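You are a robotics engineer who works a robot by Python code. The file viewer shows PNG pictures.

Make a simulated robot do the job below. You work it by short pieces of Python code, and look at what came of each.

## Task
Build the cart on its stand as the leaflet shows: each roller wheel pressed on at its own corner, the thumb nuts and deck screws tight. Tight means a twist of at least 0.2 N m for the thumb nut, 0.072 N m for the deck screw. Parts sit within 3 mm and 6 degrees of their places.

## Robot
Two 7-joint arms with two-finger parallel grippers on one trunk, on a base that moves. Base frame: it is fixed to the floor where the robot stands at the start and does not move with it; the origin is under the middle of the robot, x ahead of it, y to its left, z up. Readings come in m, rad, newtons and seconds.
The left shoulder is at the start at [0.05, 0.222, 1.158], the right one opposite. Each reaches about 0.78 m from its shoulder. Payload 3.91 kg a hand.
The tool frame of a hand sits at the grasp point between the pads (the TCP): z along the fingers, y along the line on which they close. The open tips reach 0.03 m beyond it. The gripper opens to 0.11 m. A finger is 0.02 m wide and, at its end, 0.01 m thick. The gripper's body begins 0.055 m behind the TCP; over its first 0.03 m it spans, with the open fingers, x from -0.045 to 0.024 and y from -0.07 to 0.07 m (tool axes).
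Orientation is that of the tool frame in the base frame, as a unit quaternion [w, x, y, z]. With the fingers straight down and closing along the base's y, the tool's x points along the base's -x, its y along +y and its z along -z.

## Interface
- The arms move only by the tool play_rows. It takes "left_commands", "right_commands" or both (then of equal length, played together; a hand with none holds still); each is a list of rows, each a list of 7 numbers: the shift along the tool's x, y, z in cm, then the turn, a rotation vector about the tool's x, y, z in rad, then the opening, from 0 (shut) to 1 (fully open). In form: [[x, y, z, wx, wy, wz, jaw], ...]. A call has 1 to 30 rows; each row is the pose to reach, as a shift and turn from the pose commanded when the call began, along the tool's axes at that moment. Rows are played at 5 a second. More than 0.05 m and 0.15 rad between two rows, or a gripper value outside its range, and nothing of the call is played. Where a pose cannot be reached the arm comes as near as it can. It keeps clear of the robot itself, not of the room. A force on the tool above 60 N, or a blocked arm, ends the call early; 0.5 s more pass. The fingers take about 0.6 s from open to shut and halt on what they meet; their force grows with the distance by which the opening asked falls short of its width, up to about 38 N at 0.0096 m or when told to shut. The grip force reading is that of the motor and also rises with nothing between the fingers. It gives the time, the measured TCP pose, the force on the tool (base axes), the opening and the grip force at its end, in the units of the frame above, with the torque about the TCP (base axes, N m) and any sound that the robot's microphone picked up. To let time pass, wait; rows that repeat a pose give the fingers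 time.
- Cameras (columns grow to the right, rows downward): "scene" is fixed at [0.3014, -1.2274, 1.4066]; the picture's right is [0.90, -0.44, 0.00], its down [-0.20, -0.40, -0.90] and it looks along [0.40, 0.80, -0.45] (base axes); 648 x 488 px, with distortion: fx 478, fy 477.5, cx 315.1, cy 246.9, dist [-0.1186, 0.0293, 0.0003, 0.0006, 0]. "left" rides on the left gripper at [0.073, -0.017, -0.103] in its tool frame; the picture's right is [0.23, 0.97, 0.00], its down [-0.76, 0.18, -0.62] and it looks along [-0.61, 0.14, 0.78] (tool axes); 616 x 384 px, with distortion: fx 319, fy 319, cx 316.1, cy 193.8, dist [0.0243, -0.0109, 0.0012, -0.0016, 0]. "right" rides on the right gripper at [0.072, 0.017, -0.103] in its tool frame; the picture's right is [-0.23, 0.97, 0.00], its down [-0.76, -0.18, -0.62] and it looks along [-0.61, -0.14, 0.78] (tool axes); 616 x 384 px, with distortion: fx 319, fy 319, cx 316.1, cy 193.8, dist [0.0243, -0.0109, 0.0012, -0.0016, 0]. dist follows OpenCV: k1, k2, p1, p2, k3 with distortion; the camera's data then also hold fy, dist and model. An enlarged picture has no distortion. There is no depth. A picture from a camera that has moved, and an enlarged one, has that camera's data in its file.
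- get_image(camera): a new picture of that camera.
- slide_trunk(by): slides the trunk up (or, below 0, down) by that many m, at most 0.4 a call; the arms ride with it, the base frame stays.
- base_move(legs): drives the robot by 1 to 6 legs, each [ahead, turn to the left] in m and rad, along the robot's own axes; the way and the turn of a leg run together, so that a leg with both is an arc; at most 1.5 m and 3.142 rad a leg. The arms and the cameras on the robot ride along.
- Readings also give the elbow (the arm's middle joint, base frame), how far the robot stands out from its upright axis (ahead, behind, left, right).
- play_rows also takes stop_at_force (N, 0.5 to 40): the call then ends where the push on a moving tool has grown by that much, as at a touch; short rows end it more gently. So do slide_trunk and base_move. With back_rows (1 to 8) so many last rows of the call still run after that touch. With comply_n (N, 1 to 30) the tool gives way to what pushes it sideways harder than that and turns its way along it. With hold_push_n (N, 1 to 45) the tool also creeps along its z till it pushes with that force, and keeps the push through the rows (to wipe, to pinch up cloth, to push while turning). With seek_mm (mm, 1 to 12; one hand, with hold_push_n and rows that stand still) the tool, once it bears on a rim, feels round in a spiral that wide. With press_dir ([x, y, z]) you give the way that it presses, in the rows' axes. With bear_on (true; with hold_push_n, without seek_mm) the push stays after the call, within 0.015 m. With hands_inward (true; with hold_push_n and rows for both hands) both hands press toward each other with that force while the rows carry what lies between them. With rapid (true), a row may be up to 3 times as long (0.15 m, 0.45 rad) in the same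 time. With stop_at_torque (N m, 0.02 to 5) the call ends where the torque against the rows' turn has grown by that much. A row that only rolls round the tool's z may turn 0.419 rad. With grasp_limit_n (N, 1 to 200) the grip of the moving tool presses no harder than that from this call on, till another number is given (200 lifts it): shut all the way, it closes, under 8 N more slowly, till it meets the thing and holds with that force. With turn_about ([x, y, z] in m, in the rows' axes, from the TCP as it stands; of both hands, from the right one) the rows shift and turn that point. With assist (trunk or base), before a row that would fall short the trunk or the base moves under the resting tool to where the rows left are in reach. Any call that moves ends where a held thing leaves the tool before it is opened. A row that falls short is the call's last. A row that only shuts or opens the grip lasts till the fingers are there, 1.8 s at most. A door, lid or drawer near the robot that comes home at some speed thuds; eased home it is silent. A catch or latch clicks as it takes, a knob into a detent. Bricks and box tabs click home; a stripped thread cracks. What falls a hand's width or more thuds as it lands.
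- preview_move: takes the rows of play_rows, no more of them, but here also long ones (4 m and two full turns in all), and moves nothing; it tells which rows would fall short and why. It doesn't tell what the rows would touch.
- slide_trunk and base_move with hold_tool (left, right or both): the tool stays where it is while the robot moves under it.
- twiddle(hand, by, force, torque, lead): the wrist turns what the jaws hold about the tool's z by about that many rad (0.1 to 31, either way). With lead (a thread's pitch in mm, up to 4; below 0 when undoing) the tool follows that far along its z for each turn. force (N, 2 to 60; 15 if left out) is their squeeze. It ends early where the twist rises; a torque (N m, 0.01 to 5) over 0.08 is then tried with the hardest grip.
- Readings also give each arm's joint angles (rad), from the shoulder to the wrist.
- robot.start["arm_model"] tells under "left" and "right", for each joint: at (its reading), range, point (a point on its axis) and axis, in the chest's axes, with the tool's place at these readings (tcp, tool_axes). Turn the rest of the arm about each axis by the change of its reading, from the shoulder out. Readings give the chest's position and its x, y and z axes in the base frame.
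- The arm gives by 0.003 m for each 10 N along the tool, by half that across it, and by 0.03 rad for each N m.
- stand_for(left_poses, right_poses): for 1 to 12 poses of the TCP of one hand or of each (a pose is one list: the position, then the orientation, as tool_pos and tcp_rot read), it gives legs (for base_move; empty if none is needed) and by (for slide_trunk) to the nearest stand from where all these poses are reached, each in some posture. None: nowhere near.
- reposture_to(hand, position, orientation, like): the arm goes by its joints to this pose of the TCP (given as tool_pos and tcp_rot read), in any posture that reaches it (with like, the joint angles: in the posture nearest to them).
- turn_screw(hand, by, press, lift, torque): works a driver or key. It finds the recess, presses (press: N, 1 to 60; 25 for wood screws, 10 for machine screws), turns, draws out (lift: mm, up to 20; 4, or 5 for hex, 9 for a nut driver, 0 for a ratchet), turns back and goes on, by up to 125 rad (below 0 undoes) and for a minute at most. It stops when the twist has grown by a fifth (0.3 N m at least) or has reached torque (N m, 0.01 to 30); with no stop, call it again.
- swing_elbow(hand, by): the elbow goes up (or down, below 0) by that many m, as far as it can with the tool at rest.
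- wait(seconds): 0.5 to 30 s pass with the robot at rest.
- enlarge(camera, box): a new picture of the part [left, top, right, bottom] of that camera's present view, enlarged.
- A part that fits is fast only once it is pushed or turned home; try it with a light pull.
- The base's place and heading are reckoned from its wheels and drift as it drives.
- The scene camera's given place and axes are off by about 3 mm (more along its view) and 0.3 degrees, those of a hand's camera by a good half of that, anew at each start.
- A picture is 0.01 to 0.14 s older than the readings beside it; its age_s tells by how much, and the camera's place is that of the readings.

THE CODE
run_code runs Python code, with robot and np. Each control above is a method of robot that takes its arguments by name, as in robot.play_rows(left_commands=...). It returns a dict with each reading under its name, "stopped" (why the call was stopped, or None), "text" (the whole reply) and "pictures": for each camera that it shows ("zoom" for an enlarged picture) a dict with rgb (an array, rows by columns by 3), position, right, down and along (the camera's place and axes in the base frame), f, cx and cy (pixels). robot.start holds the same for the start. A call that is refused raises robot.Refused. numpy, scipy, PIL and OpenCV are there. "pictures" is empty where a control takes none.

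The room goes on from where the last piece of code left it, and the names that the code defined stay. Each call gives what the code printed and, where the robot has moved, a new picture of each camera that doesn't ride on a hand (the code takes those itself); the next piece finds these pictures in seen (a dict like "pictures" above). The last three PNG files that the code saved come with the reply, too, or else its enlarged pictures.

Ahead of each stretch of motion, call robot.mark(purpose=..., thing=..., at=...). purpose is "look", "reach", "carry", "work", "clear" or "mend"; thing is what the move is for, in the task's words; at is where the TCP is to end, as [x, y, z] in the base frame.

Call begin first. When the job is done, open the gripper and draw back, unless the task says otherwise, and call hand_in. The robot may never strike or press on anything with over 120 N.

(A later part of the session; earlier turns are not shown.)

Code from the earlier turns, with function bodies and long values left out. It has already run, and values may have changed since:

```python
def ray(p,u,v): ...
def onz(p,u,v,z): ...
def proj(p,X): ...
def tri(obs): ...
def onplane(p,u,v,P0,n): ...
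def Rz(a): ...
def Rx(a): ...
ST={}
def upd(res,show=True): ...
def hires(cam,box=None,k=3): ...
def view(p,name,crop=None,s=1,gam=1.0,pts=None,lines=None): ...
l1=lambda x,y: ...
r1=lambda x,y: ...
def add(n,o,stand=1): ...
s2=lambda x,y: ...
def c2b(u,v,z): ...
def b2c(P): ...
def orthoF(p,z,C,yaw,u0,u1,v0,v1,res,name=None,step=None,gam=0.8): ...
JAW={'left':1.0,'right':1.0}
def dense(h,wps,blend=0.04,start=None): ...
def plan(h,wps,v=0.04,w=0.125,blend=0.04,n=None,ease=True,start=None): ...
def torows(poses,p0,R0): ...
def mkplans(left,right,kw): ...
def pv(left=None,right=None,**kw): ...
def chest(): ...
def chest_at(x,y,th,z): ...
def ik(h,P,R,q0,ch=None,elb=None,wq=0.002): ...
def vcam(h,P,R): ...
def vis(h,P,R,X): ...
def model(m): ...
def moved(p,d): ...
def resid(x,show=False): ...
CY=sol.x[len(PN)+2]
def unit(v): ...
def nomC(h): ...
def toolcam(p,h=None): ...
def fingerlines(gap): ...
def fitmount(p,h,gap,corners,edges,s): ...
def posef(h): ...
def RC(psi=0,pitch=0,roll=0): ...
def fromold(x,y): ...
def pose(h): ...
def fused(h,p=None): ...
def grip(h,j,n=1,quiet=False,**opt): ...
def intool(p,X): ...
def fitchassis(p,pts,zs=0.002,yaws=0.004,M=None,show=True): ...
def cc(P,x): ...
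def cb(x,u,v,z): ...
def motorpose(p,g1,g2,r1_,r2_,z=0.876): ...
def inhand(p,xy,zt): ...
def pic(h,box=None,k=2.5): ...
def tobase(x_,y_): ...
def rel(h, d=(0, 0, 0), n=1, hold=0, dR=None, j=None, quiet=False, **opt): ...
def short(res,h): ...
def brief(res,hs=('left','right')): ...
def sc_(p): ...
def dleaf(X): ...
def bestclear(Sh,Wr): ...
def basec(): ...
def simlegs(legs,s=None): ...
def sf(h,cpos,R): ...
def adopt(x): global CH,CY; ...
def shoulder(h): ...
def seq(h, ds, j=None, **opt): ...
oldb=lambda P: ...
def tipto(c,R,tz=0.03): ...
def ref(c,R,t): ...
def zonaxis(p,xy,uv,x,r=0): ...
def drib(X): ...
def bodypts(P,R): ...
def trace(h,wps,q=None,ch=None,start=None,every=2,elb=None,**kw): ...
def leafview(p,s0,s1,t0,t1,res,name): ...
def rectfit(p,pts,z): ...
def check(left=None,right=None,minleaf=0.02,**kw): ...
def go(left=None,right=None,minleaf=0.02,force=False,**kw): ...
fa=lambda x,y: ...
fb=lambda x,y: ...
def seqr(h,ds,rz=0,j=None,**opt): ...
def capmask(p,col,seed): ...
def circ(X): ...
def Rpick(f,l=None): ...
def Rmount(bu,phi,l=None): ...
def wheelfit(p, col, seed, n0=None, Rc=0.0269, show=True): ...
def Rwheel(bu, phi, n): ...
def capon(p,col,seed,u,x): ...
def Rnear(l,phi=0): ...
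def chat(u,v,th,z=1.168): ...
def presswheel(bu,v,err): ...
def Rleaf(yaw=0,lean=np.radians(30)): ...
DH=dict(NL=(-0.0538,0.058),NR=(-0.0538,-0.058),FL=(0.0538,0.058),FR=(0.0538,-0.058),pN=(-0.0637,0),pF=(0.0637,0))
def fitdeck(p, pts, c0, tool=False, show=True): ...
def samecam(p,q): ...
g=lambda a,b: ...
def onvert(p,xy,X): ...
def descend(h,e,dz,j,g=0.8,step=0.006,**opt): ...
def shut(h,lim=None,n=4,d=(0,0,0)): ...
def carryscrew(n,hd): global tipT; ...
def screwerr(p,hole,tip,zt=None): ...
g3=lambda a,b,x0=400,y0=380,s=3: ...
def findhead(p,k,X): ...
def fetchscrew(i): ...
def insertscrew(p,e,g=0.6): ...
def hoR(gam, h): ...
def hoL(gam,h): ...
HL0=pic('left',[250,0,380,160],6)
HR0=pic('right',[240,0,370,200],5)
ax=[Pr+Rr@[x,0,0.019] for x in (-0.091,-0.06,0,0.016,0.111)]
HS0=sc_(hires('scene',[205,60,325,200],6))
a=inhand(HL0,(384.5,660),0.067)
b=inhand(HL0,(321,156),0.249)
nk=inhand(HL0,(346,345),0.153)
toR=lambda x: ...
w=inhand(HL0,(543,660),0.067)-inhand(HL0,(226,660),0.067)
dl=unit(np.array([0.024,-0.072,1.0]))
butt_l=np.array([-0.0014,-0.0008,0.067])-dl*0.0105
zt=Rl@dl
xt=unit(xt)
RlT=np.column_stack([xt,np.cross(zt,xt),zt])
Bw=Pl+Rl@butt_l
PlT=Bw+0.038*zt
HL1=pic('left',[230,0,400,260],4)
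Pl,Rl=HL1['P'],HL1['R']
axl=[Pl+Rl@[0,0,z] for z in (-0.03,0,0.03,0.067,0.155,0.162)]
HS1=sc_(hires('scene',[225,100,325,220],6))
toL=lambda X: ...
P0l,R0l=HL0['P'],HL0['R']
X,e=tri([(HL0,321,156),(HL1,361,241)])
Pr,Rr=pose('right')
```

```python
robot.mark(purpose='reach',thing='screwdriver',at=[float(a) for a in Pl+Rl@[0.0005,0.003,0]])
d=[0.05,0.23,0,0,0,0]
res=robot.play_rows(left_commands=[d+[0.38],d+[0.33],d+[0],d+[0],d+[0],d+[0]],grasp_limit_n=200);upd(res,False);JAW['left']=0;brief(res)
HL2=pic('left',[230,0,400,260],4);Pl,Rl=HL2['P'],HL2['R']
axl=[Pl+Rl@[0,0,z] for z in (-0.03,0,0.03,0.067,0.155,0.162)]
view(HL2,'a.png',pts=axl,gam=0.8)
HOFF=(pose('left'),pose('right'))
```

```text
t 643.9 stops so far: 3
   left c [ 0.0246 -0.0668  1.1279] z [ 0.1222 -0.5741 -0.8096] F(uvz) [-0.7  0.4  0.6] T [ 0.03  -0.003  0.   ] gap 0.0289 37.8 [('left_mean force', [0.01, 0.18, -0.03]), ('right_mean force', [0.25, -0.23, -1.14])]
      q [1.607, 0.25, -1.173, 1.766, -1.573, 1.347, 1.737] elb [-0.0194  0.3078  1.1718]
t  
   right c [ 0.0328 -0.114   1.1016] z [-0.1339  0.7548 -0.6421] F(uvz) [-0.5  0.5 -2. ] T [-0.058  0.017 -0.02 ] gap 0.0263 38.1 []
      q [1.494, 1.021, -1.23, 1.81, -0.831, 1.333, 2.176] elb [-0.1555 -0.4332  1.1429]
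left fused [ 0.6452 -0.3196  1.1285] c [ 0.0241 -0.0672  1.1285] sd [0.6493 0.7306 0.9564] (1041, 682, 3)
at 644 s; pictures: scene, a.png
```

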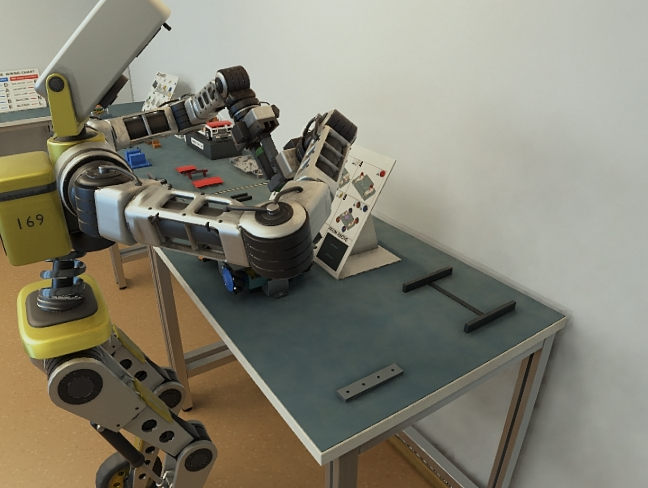

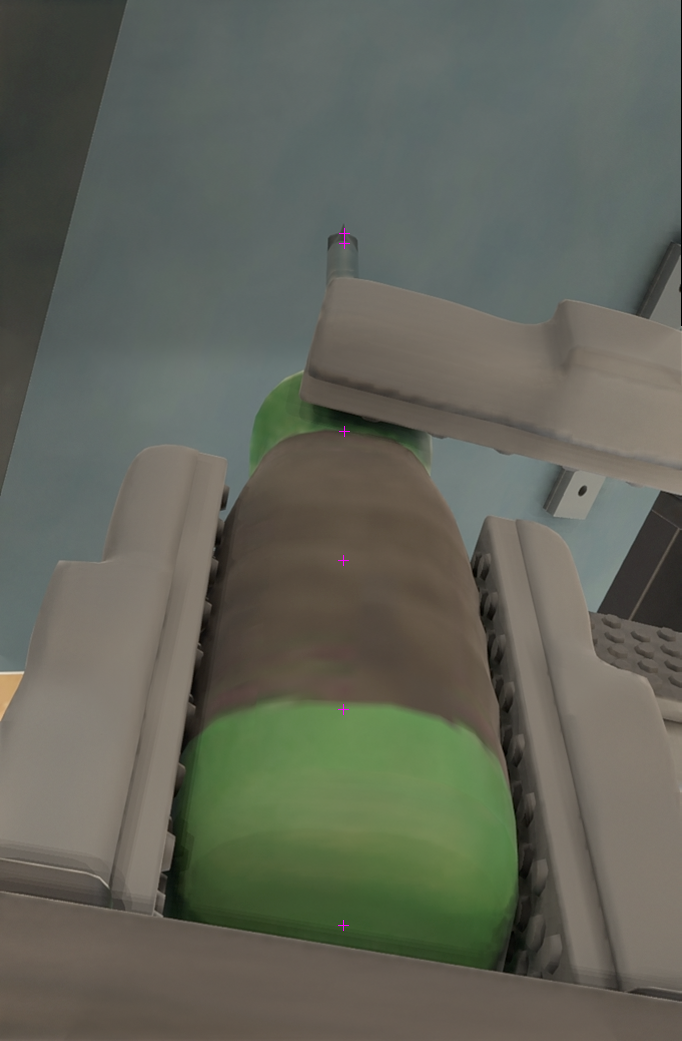

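```python
Pr,Rr=pose('right')
Ppark=Pr+Rr@[0.082,0,-0.062];print(b2c(Ppark))
robot.mark(purpose='clear',thing='screwdriver',at=[float(a) for a in Ppark])
rows=[[0,0,0,0,0,0,0.45],[0,0,0,0,0,0,0.5],[0.4,0,-0.8,0,0,0,0.5],[2.0,0,-2.4,0,0,0,0.5],[4.2,0,-4.0,0,0,0,0.5],[6.4,0,-5.3,0,0,0,0.5],[7.7,0,-6.0,0,0,0,0.5],[8.2,0,-6.2,0,0,0,0.5]]
print(robot.preview_move(right_commands=rows)['text'])
res=robot.play_rows(right_commands=rows);upd(res,False);JAW['right']=0.5;brief(res)
HL3=pic('left',[290,30,345,130],6);Pl,Rl=HL3['P'],HL3['R']
axl=[Pl+Rl@[0,0,z] for z in (0.067,0.155,0.162)]
view(HL3,'a.png',pts=axl,gam=0.8,s=1.5)
HR3=pic('right',[0,0,616,384],2);view(HR3,'b.png',pts=axl)
print(DH)
```

```text
[ 0.0503 -0.2127  1.0786]
every row is in reach
t 646.3 stops so far: 3
   left c [ 0.0249 -0.0668  1.1273] z [ 0.1217 -0.5725 -0.8108] F(uvz) [-0.6 -0.   0.8] T [ 0.039 -0.014  0.02 ] gap 0.0289 38.1 []
      q [1.607, 0.25, -1.175, 1.765, -1.574, 1.347, 1.737] elb [-0.0194  0.3078  1.1718]
t  
   right c [ 0.0498 -0.2126  1.0788] z [-0.1276  0.7566 -0.6413] F(uvz) [0.3 0.2 0.4] T [ 0.008 -0.021  0.03 ] gap 0.055 0.1 []
      q [1.419, 1.154, -1.21, 1.618, -0.787, 1.522, 1.908] elb [-0.1914 -0.4537  1.1378]
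left fused [ 0.6455 -0.3196  1.128 ] c [ 0.0243 -0.0673  1.128 ] sd [0.7092 0.727  1.0065] (601, 617, 3)
right fused [ 0.6873 -0.4615  1.0785] c [ 0.0497 -0.2129  1.0785] sd [0.3154 0.5323 0.457 ] (771, 1229, 3)
{'NL': (-0.0538, 0.058), 'NR': (-0.0538, -0.058), 'FL': (0.0538, 0.058), 'FR': (0.0538, -0.058), 'pN': (-0.0637, 0), 'pF': (0.0637, 0), 'cFL': (0.1, 0.135), 'cNL': (-0.1, 0.135)}
at 646 s; pictures: scene, a.png, b.png
```

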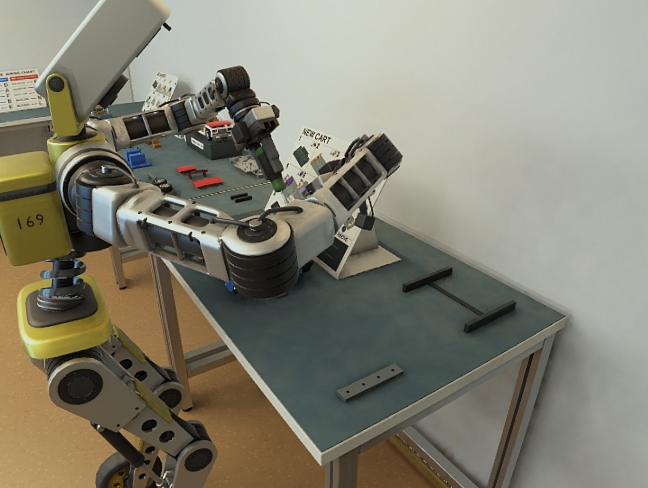

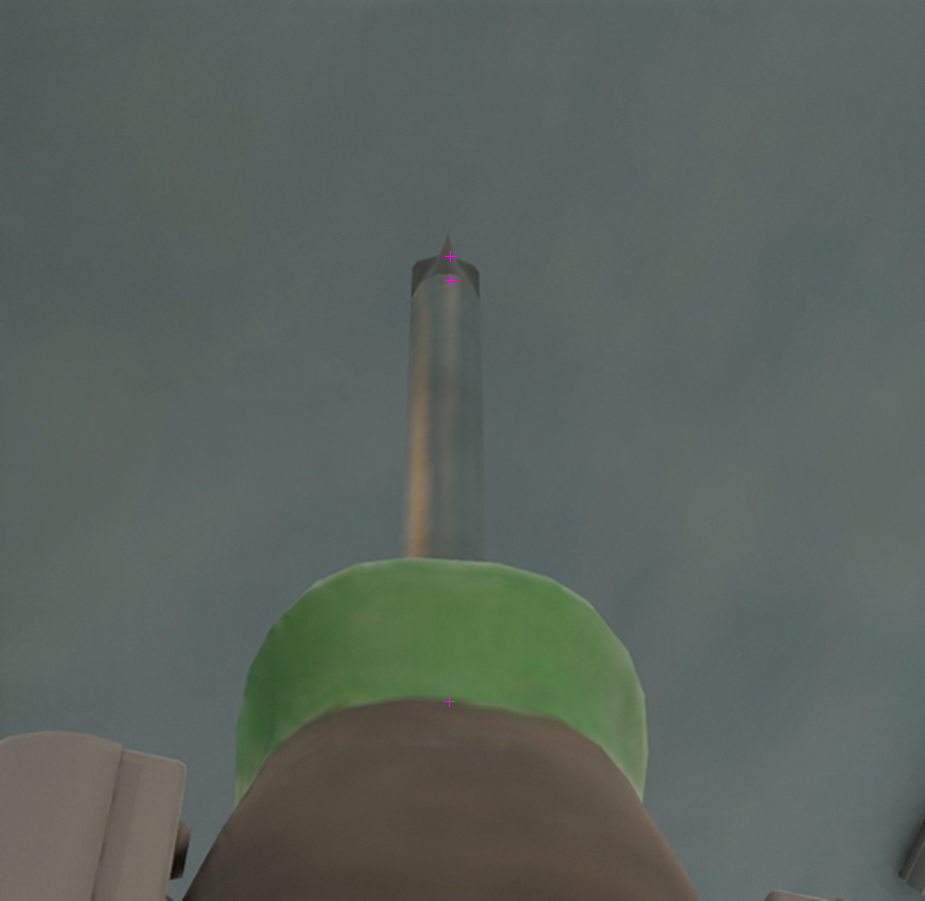

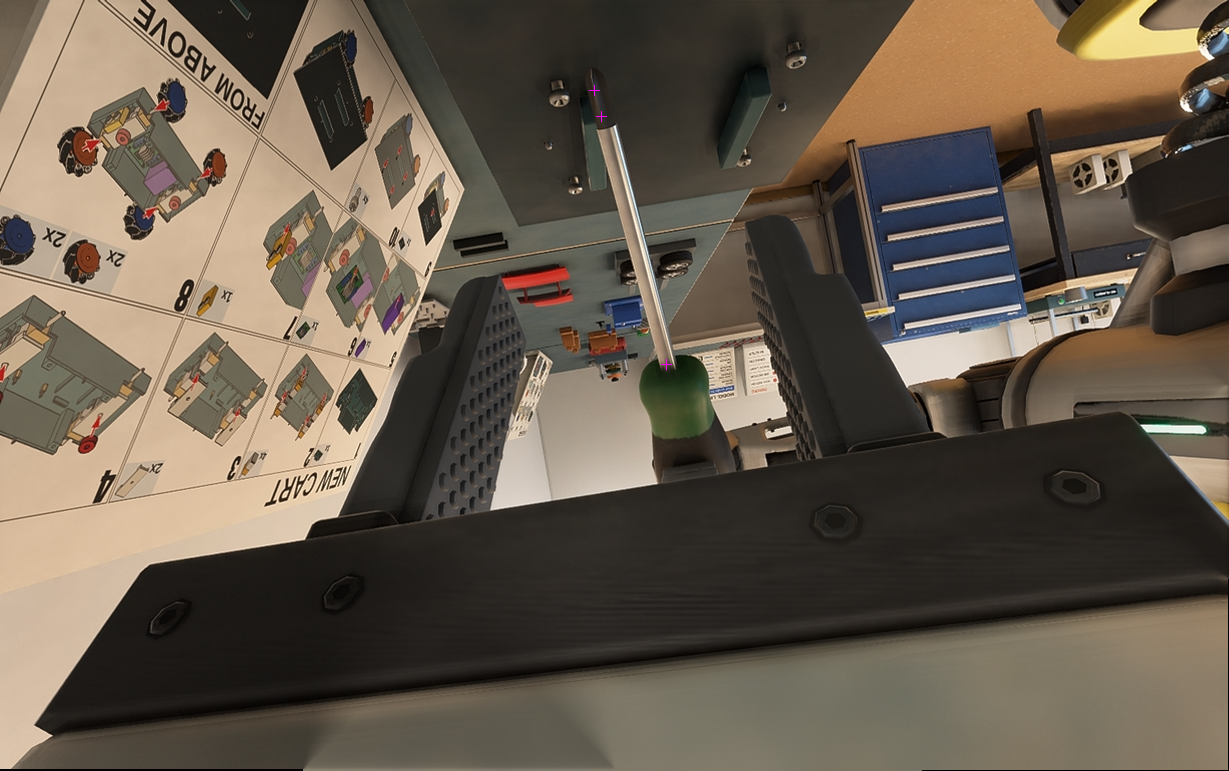

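```python
HR4=pic('right',[265,20,335,105],6)
view(HR4,'a.png',s=2,gam=0.6,pts=[Pl+Rl@[0,0,z] for z in (0.155,0.16,0.165,0.17)])
view(HL3,'b.png',crop=[250,130,350,230],s=8,gam=0.6)
```

```text
right fused [ 0.6873 -0.4615  1.0785] c [ 0.0497 -0.2129  1.0785] sd [0.3154 0.5323 0.457 ] (511, 617, 3)
at 646 s; pictures: a.png, b.png
```

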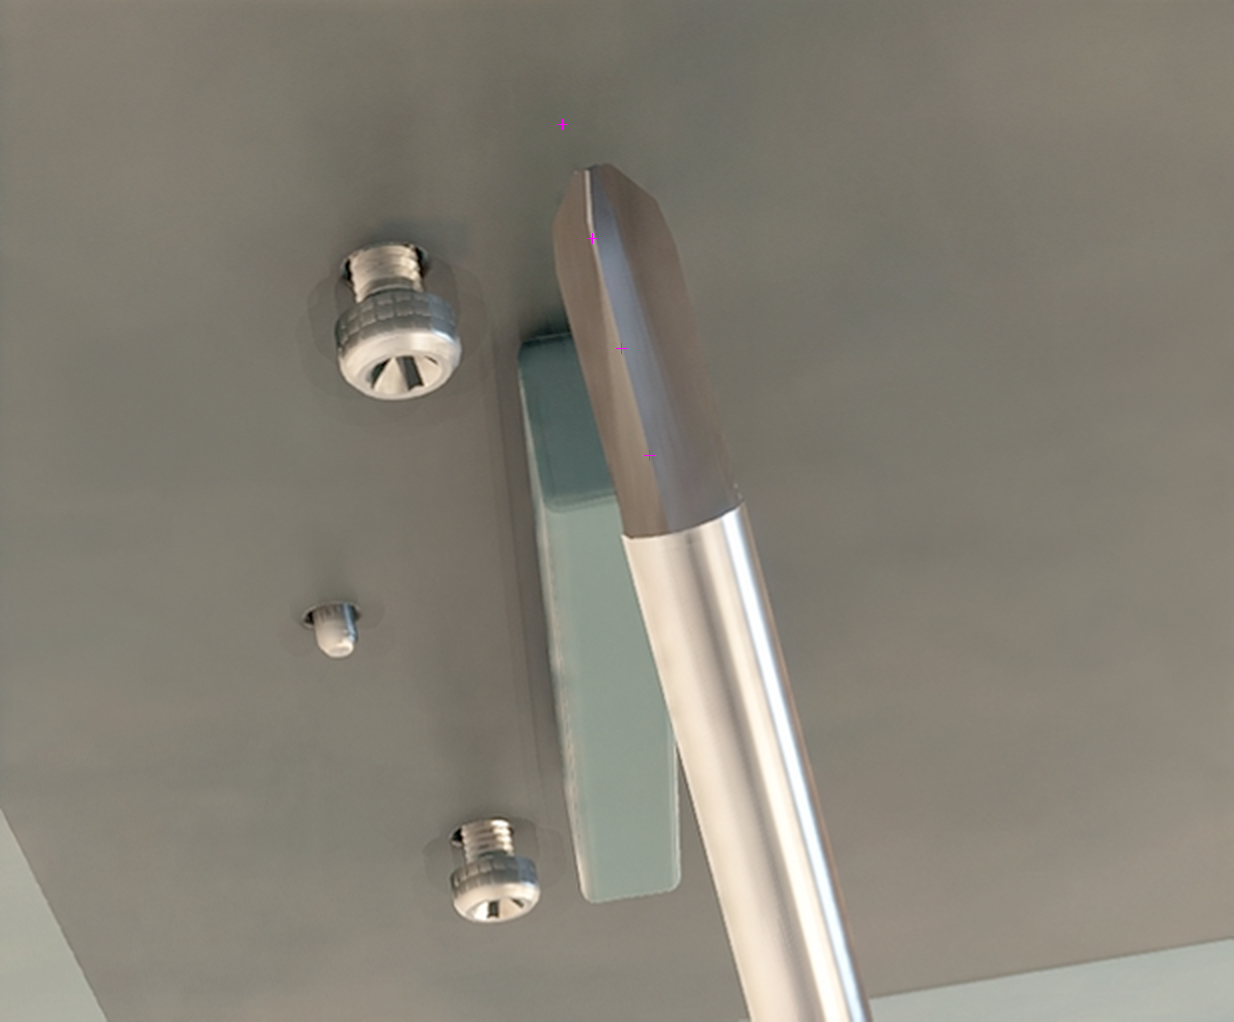

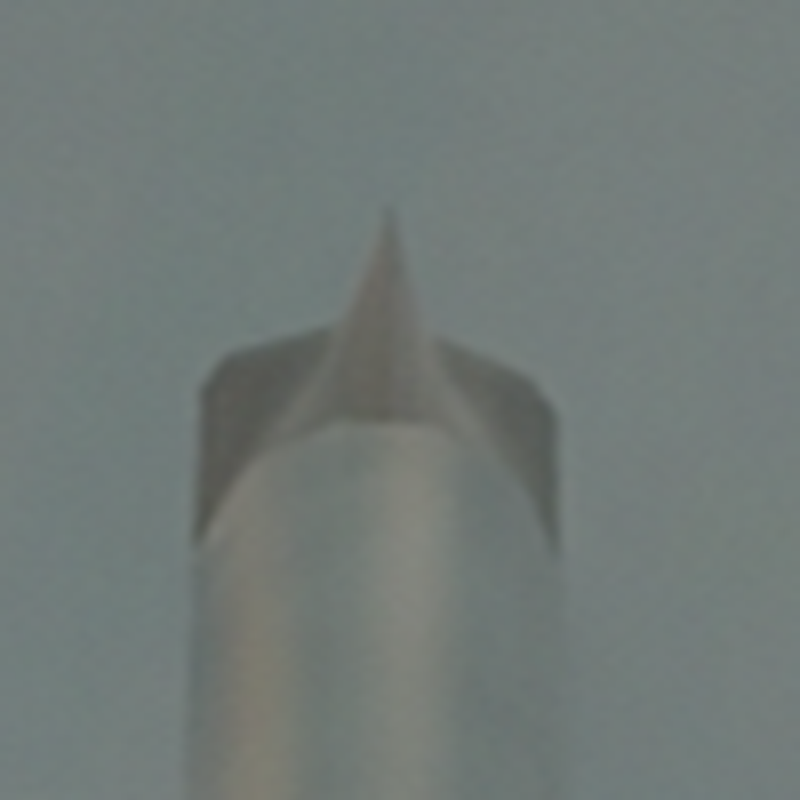

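```python
toL=lambda X:Rl.T@(X-Pl)
X,e=tri([(HL3,296.8,198),(HR4,341.8,259)]);print('ring',toL(X).round(4),e)
X,e=tri([(HL3,297.5,168),(HR4,296.8,82.3)]);print('tip',toL(X).round(4),e)
for z in (0.165,0.168):print(inhand(HL3,(297.5,168),z).round(4))
for nm,xy in [('FR',(199.5,186)),('FL',(247.5,453.5))]:print(nm,b2c(onz(HR4,*xy,0.949)).round(4))
for nm,xy in [('NR',(796,61)),('NL',(744,164))]:print(nm,b2c(onz(HR3,*xy,0.949)).round(4))
```

```text
ring [-0.0007 -0.0003  0.1518] [0.14, 0.14]
tip [-0.0011 -0.0001  0.1679] [0.19, 0.19]
[-0.0005 -0.0003  0.165 ]
[-0.0013 -0.0001  0.168 ]
FR [ 0.0548 -0.062   0.949 ]
FL [0.0549 0.0517 0.949 ]
NR [-0.051  -0.0642  0.949 ]
NL [-0.0513  0.0524  0.949 ]
at 646 s; pictures: none, as the robot has not moved
```

```python
TIP=np.array([-0.0008,-0.0002,0.1675]);RD=RC(np.pi)
tg=ref((0.0543,-0.0595,0.960),RD,TIP);print(b2c(tg))
trace('left',[(tg,RD,0)],every=2)
robot.mark(purpose='carry',thing='screwdriver to the far right deck screw',at=[float(a) for a in tg])
res=go(left=[(tg,RD,0)],v=0.03,w=0.09)
def lookscrew(c,zl=0.949):
    global DL,DR
    DL=pic('left',[285,30,350,110],6)
    Pl,Rl=DL['P'],DL['R'];tip=Pl+Rl@TIP
    r=robot.get_image(camera='right')['pictures']['right'];uv=proj(r,c2b(c[0],c[1],0.952))[0]
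    x0=int(np.clip(uv[0]-35,0,546));y0=int(np.clip(uv[1]-25,0,324))
    DR=pic('right',[x0,y0,x0+70,y0+60],6)
    hd=c2b(c[0],c[1],zl)
    view(DL,'a.png',s=2,gam=0.7,pts=[tip,hd]);view(DR,'b.png',s=2,gam=0.7,pts=[tip,hd])
    print('tip c',b2c(tip).round(4),'z',(Rz(-CY)@Rl[:,2]).round(4))
lookscrew(DH['FR'])
```

```text
[ 0.0551 -0.0597  1.1275]
0 [ 0.027 -0.067  1.128] q [ 1.63  0.22 -1.19  1.71 -1.54  1.4   1.7 ] err 0.000 elb [-0.02  0.3   1.18] leaf: fore 0.319 body 0.243 cam 0.231 rib 0.246 lowz 1.146 maxu 0.052
2 [ 0.038 -0.064  1.128] q [ 1.72  0.11 -1.24  1.51 -1.45  1.58  1.56] err 0.000 elb [-0.02  0.26  1.2 ] leaf: fore 0.331 body 0.237 cam 0.222 rib 0.235 lowz 1.161 maxu 0.068
4 [ 0.049 -0.061  1.128] q [ 1.8  -0.02 -1.3   1.28 -1.41  1.76  1.42] err 0.000 elb [-0.03  0.23  1.22] leaf: fore 0.324 body 0.229 cam 0.213 rib 0.224 lowz 1.175 maxu 0.086
6 [ 0.055 -0.06   1.128] q [ 1.84 -0.1  -1.34  1.15 -1.4   1.86  1.32] err 0.000 elb [-0.03  0.2   1.23] leaf: fore 0.317 body 0.221 cam 0.207 rib 0.218 lowz 1.182 maxu 0.095
left end c [ 0.0551 -0.0597  1.1275] box [ 0.027 -0.067  1.128] [ 0.055 -0.06   1.128] leaf min 0.201 (row 8) lowest 1.097 9 rows
t 648.6 stops so far: 3
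   left c [ 0.0554 -0.0593  1.1283] z [ 0.0014 -0.0005 -1.    ] F(uvz) [ 0.5 -0.1 -0.2] T [-0.01   0.001  0.   ] gap 0.0289 38.0 []
      q [1.869, -0.091, -1.395, 1.152, -1.353, 1.82, 1.319] elb [-0.0345  0.2038  1.2442]
left fused [ 0.6749 -0.3083  1.1286] c [ 0.0549 -0.0594  1.1286] sd [0.7159 0.273  0.6233] (482, 616, 3)
right fused [ 0.6874 -0.4607  1.078 ] c [ 0.05   -0.2122  1.078 ] sd [0.6136 0.5166 0.7745] (385, 616, 3)
tip c [ 0.0543 -0.0594  0.9611] z [ 0.0015 -0.0015 -1.    ]
at 649 s; pictures: scene, a.png, b.png
```

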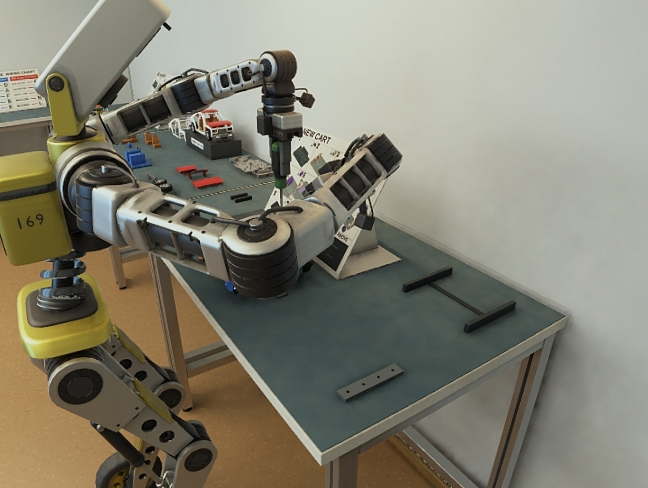

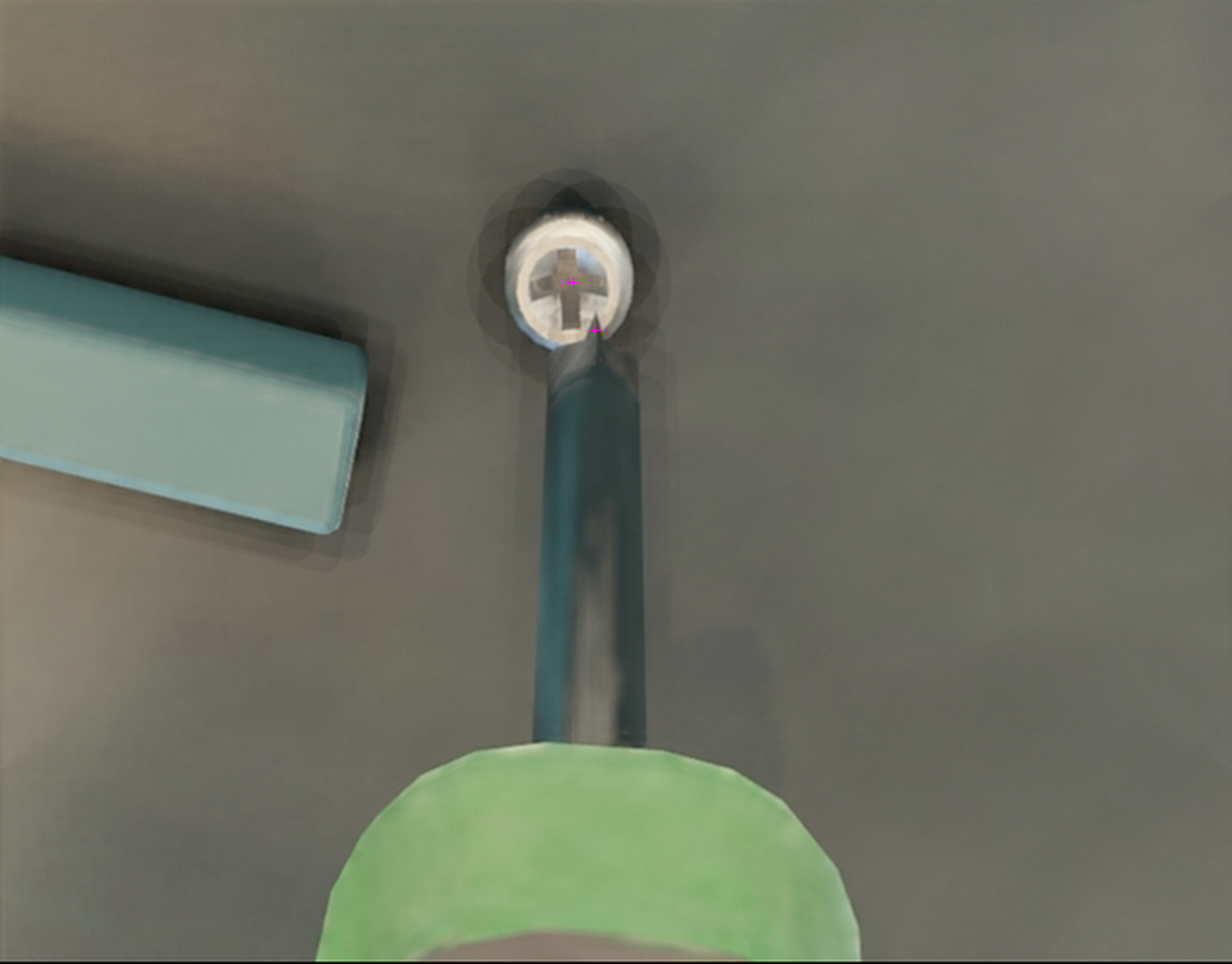

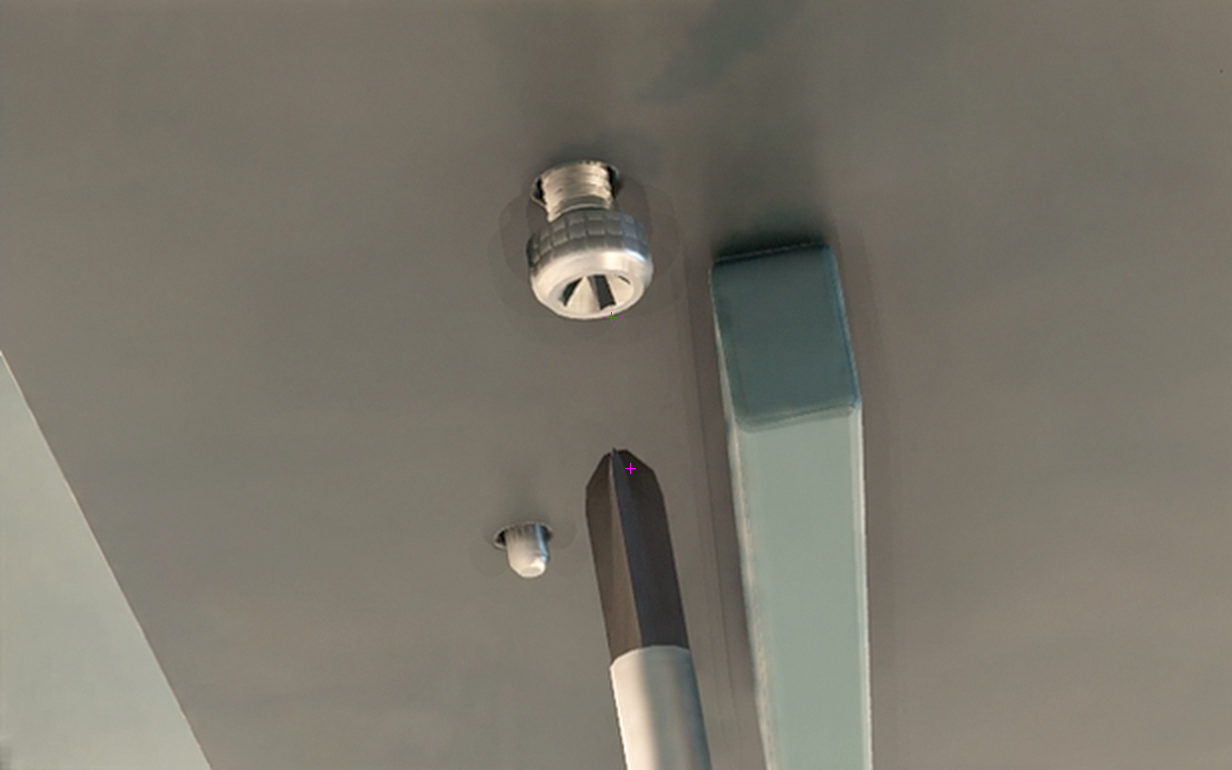

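```python
TIPL=None
def offs(hl,hr,tr):
    f=lambda xy:((xy[0]+.5)/2-.5,(xy[1]+.5)/2-.5)
    H,e1=tri([(DL,*f(hl)),(DR,*f(hr))]);tl=proj(DL,DL['P']+DL['R']@TIP)[0]
    T,e2=tri([(DL,*tl),(DR,*f(tr))])
    d=b2c(H)-b2c(T);print('head',b2c(H).round(4),e1,'tip',b2c(T).round(4),e2,'head-tip mm',(d*1000).round(1))
    # left camera alone, with that height
    Hl=onz(DL,*f(hl),(DL['P']+DL['R']@TIP)[2]+d[2]);print('left only',((b2c(Hl)-b2c(DL['P']+DL['R']@TIP))*1000).round(1))
    return d
d=offs((568.5,290),(594,293),(618,451))
```

```text
head [ 0.0538 -0.058   0.9472] [1.0, 1.0] tip [ 0.0545 -0.0596  0.9599] [0.53, 0.53] head-tip mm [ -0.7   1.5 -12.7]
left only [ -1.2   1.6 -12.7]
at 649 s; pictures: none, as the robot has not moved
```

```python
Pl,Rl=pose('left')
robot.mark(purpose='reach',thing='far right deck screw',at=[float(a) for a in Pl+Rz(CY)@[-0.0008,0.0015,-0.007]])
res=seq('left',[(-0.0004,0.0007,-0.0035),(-0.0006,0.0011,-0.0062)],j=0)
lookscrew(DH['FR'],0.9472)
```

```text
t 649.4 stops so far: 3
   left c [ 0.0549 -0.0591  1.1221] z [ 0.002  -0.0006 -1.    ] F(uvz) [ 1.5 -0.6 -0.3] T [-0.008  0.021 -0.03 ] gap 0.0289 37.8 []
left fused [ 0.6742 -0.3081  1.1226] c [ 0.0542 -0.0591  1.1226] sd [1.068  0.1121 0.72  ] (482, 616, 3)
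right fused [ 0.6873 -0.4612  1.0791] c [ 0.0498 -0.2126  1.0791] sd [0.7342 0.7299 0.2917] (386, 616, 3)
tip c [ 0.0538 -0.059   0.9551] z [ 0.0022 -0.001  -1.    ]
at 649 s; pictures: scene, a.png, b.png
```

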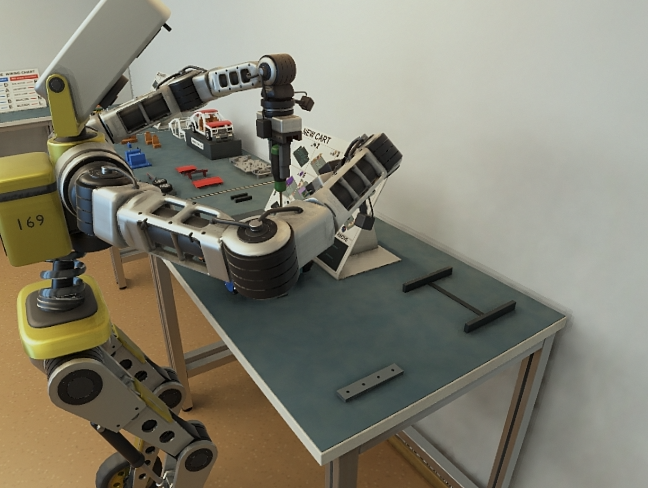

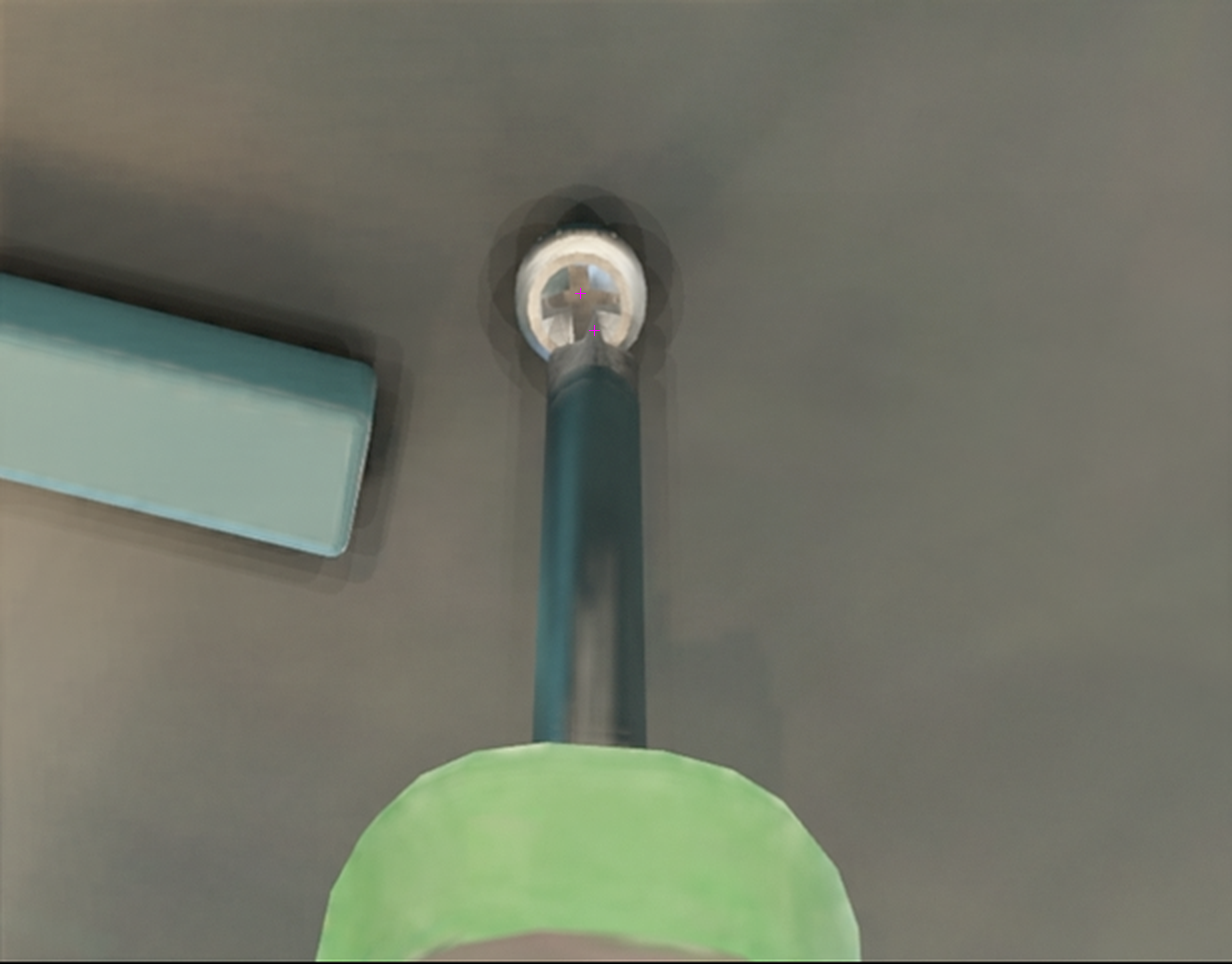

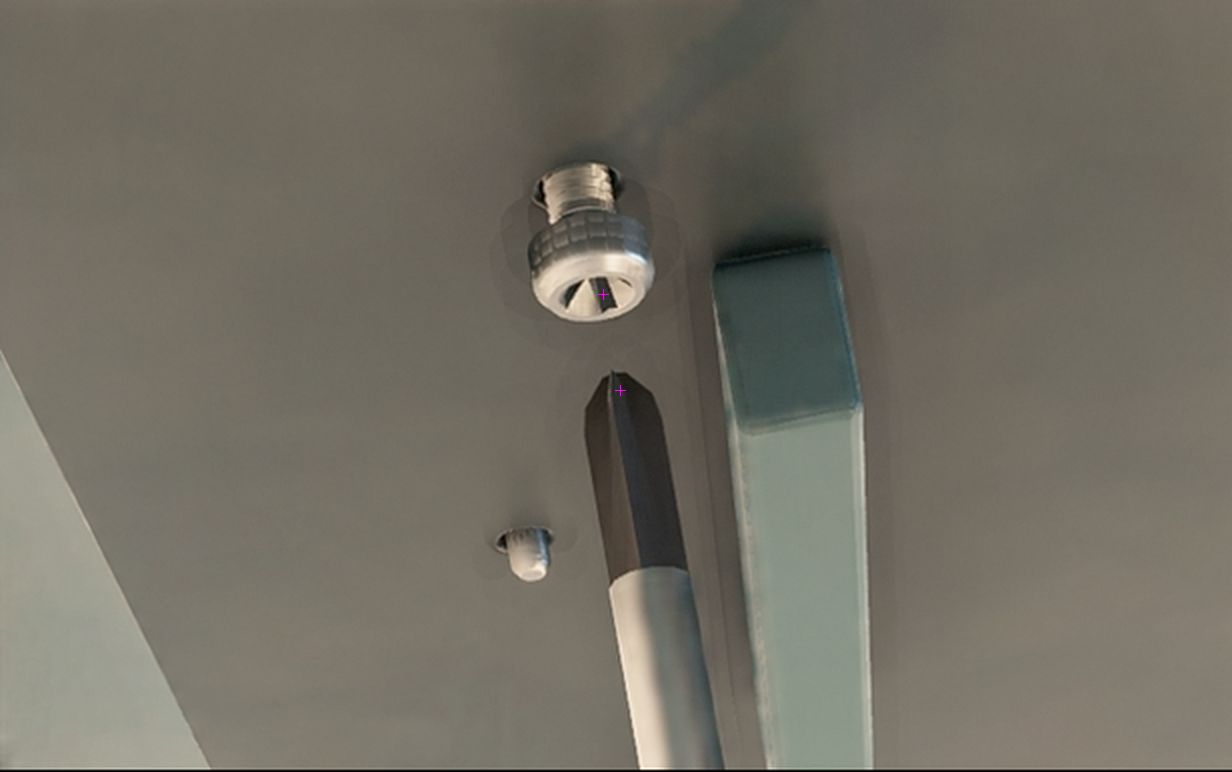

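```python
d=offs((580.5,306),(595,295),(617,373))
robot.mark(purpose='work',thing='far right deck screw',at=[float(a) for a in pose('left')[0]-[0,0,0.013]])
res=robot.turn_screw(hand='left',by=70,press=10,lift=4,torque=0.12);upd(res,False);print(res['text']);brief(res)
lookscrew(DH['FR'],0.9425)
```

```text
head [ 0.0538 -0.0583  0.9475] [0.69, 0.69] tip [ 0.0536 -0.0591  0.9538] [0.19, 0.19] head-tip mm [ 0.1  0.9 -6.4]
left only [-0.4  0.9 -6.4]
time: 705.1
left_tool_pos: [0.6741, -0.3066, 1.1166]
left_tcp_rot: [-0.003, 0.193, 0.981, 0.0]
left_ft_force: [0.5, -0.4, -1.8]
left_torque: [0.01, -0.05, -0.01]
left_finger_gap: 0.0289
left_finger_force: 38.0
left_joint angles: [1.864, -0.075, -1.422, 1.183, -1.337, 1.794, -2.318]
left_elbow: [0.5578, -0.0488, 1.2416]
right_tool_pos: [0.6868, -0.4608, 1.0794]
right_tcp_rot: [-0.254, 0.724, -0.544, -0.339]
right_ft_force: [0.4, -0.1, -0.4]
right_torque: [0.0, 0.01, 0.01]
right_finger_gap: 0.055
right_finger_force: 0.1
right_joint angles: [1.422, 1.152, -1.21, 1.62, -0.787, 1.524, 1.915]
right_elbow: [0.4791, -0.7282, 1.1383]
trunk travel left (down, up): [-0.392, 0.09]
robot x, y, heading: [0.2423, -0.2598, 0.094]
stands out: [0.499, 0.293, 0.293, 0.551]
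chest position: [0.2444, -0.262, 1.1506]
chest axes: [[0.9957, 0.093, -0.0001], [-0.093, 0.9957, 0.0], [0.0001, 0.0, 1.0]]
stops so far: 3
turned: 11.24
t 705.1 stops so far: 3 | turned: 11.24
   left c [ 0.0539 -0.0578  1.1167] z [-0.0054  0.0007 -1.    ] F(uvz) [ 0.5 -0.5 -1.8] T [ 0.004 -0.051 -0.01 ] gap 0.0289 38.0 []
      q [1.864, -0.075, -1.422, 1.183, -1.337, 1.794, -2.318] elb [-0.032   0.2118  1.2416]
t  
   right c [ 0.049  -0.2123  1.0791] z [-0.1299  0.7556 -0.642 ] F(uvz) [ 0.4 -0.1 -0.4] T [0.001 0.01  0.01 ] gap 0.055 0.1 []
      q [1.422, 1.152, -1.21, 1.62, -0.787, 1.524, 1.915] elb [-0.1874 -0.4543  1.1383]
left fused [ 0.6739 -0.3066  1.117 ] c [ 0.054  -0.0576  1.117 ] sd [0.2491 0.4311 0.445 ] (482, 616, 3)
right fused [ 0.6867 -0.4607  1.0788] c [ 0.0492 -0.2122  1.0788] sd [0.359  0.1741 0.4751] (385, 616, 3)
tip c [ 0.0538 -0.058   0.9495] z [-0.005   0.0012 -1.    ]
at 705 s; pictures: scene, a.png, b.png
```

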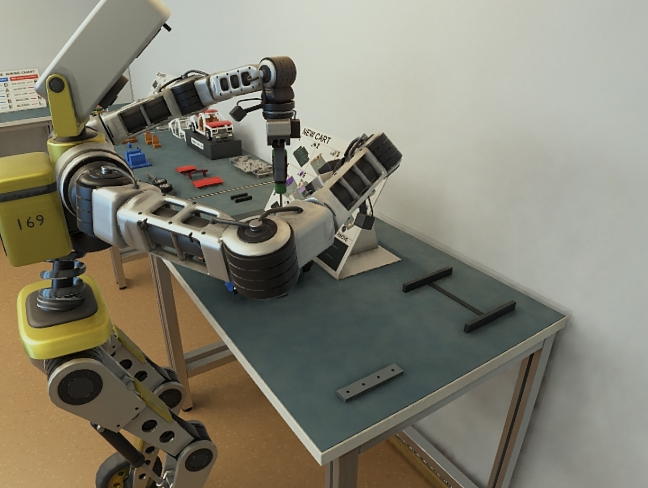

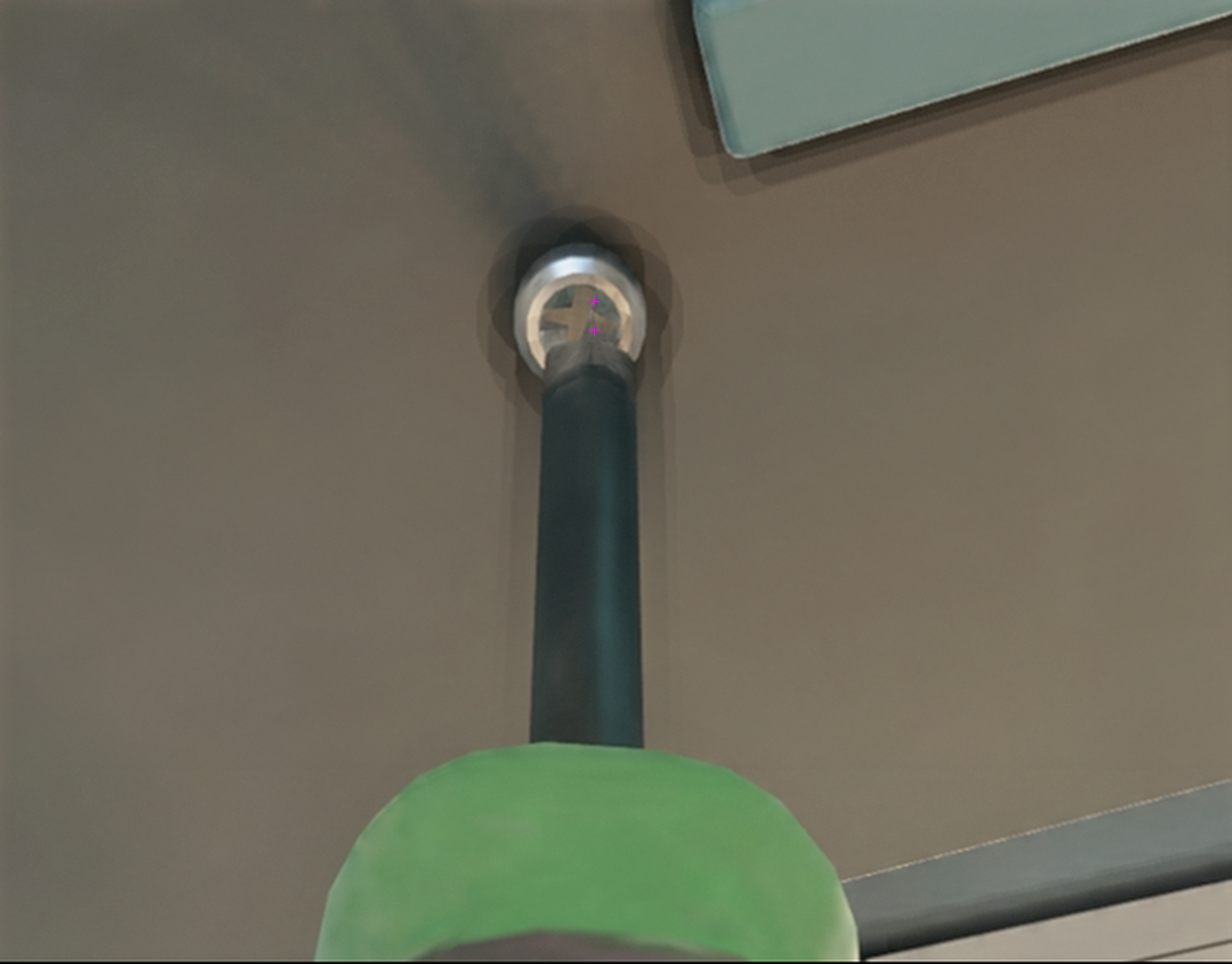

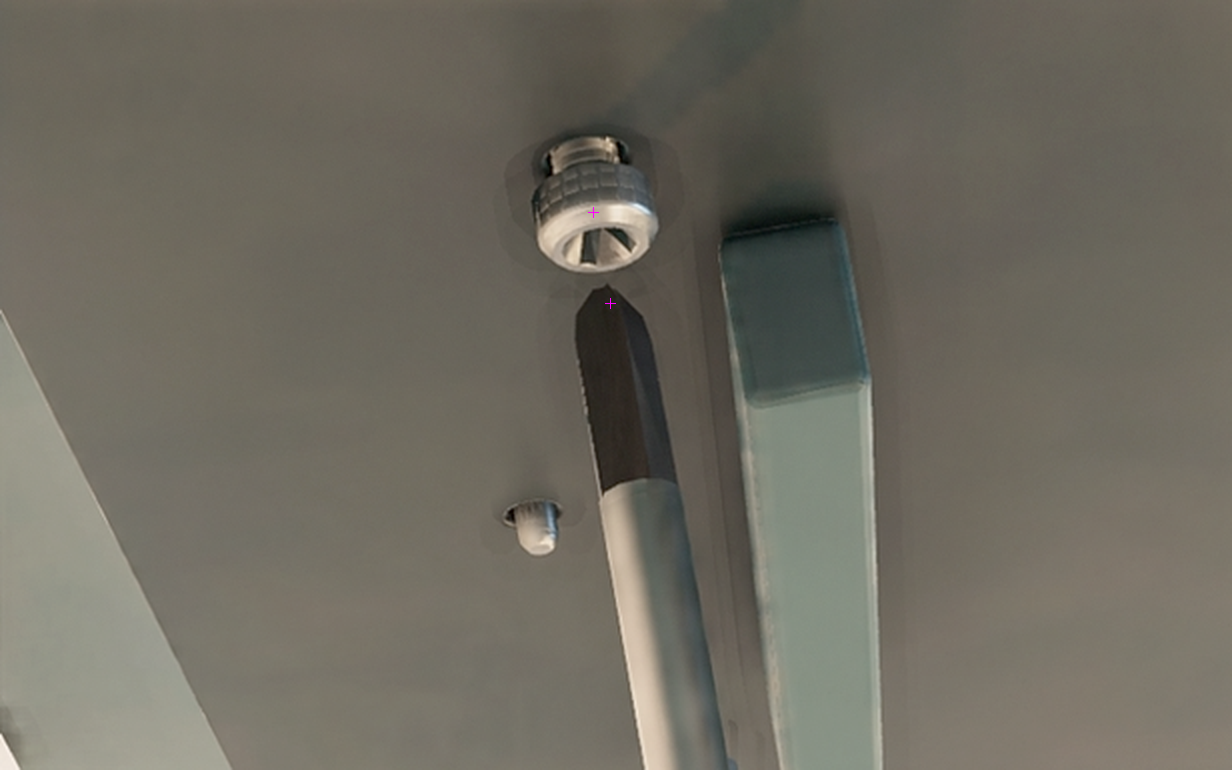

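```python
def ts(n,thing,torque=0.12,by=70):
    robot.mark(purpose='work',thing=thing,at=[float(a) for a in c2b(*DH[n],1.110)])
    t0=ST['time'];res=robot.turn_screw(hand='left',by=by,press=10,lift=4,torque=torque);upd(res,False);print('dt',res['time']-t0,'stopped:',res['stopped']);brief(res,['left']);return res
res=ts('FR','far right deck screw')
lookscrew(DH['FR'],0.9425)
```

```text
dt 51.19999999999993 stopped: None
t 756.3 stops so far: 3 | turned: 16.947
   left c [ 0.054  -0.0564  1.1138] z [-0.0082 -0.0035 -1.    ] F(uvz) [-0.8 -0.7 -0.3] T [-0.001 -0.01   0.01 ] gap 0.0289 38.0 []
      q [1.868, -0.068, -1.445, 1.194, -1.321, 1.772, -2.101] elb [-0.0278  0.2131  1.2417]
left fused [ 0.6732 -0.306   1.114 ] c [ 0.0535 -0.0569  1.114 ] sd [0.8018 0.8776 0.1851] (482, 616, 3)
right fused [ 0.6869 -0.4603  1.0786] c [ 0.0495 -0.2117  1.0786] sd [0.1994 0.4988 0.5589] (385, 616, 3)
tip c [ 0.0528 -0.0578  0.9465] z [-0.0079 -0.0031 -1.    ]
at 756 s; pictures: scene, a.png, b.png
```

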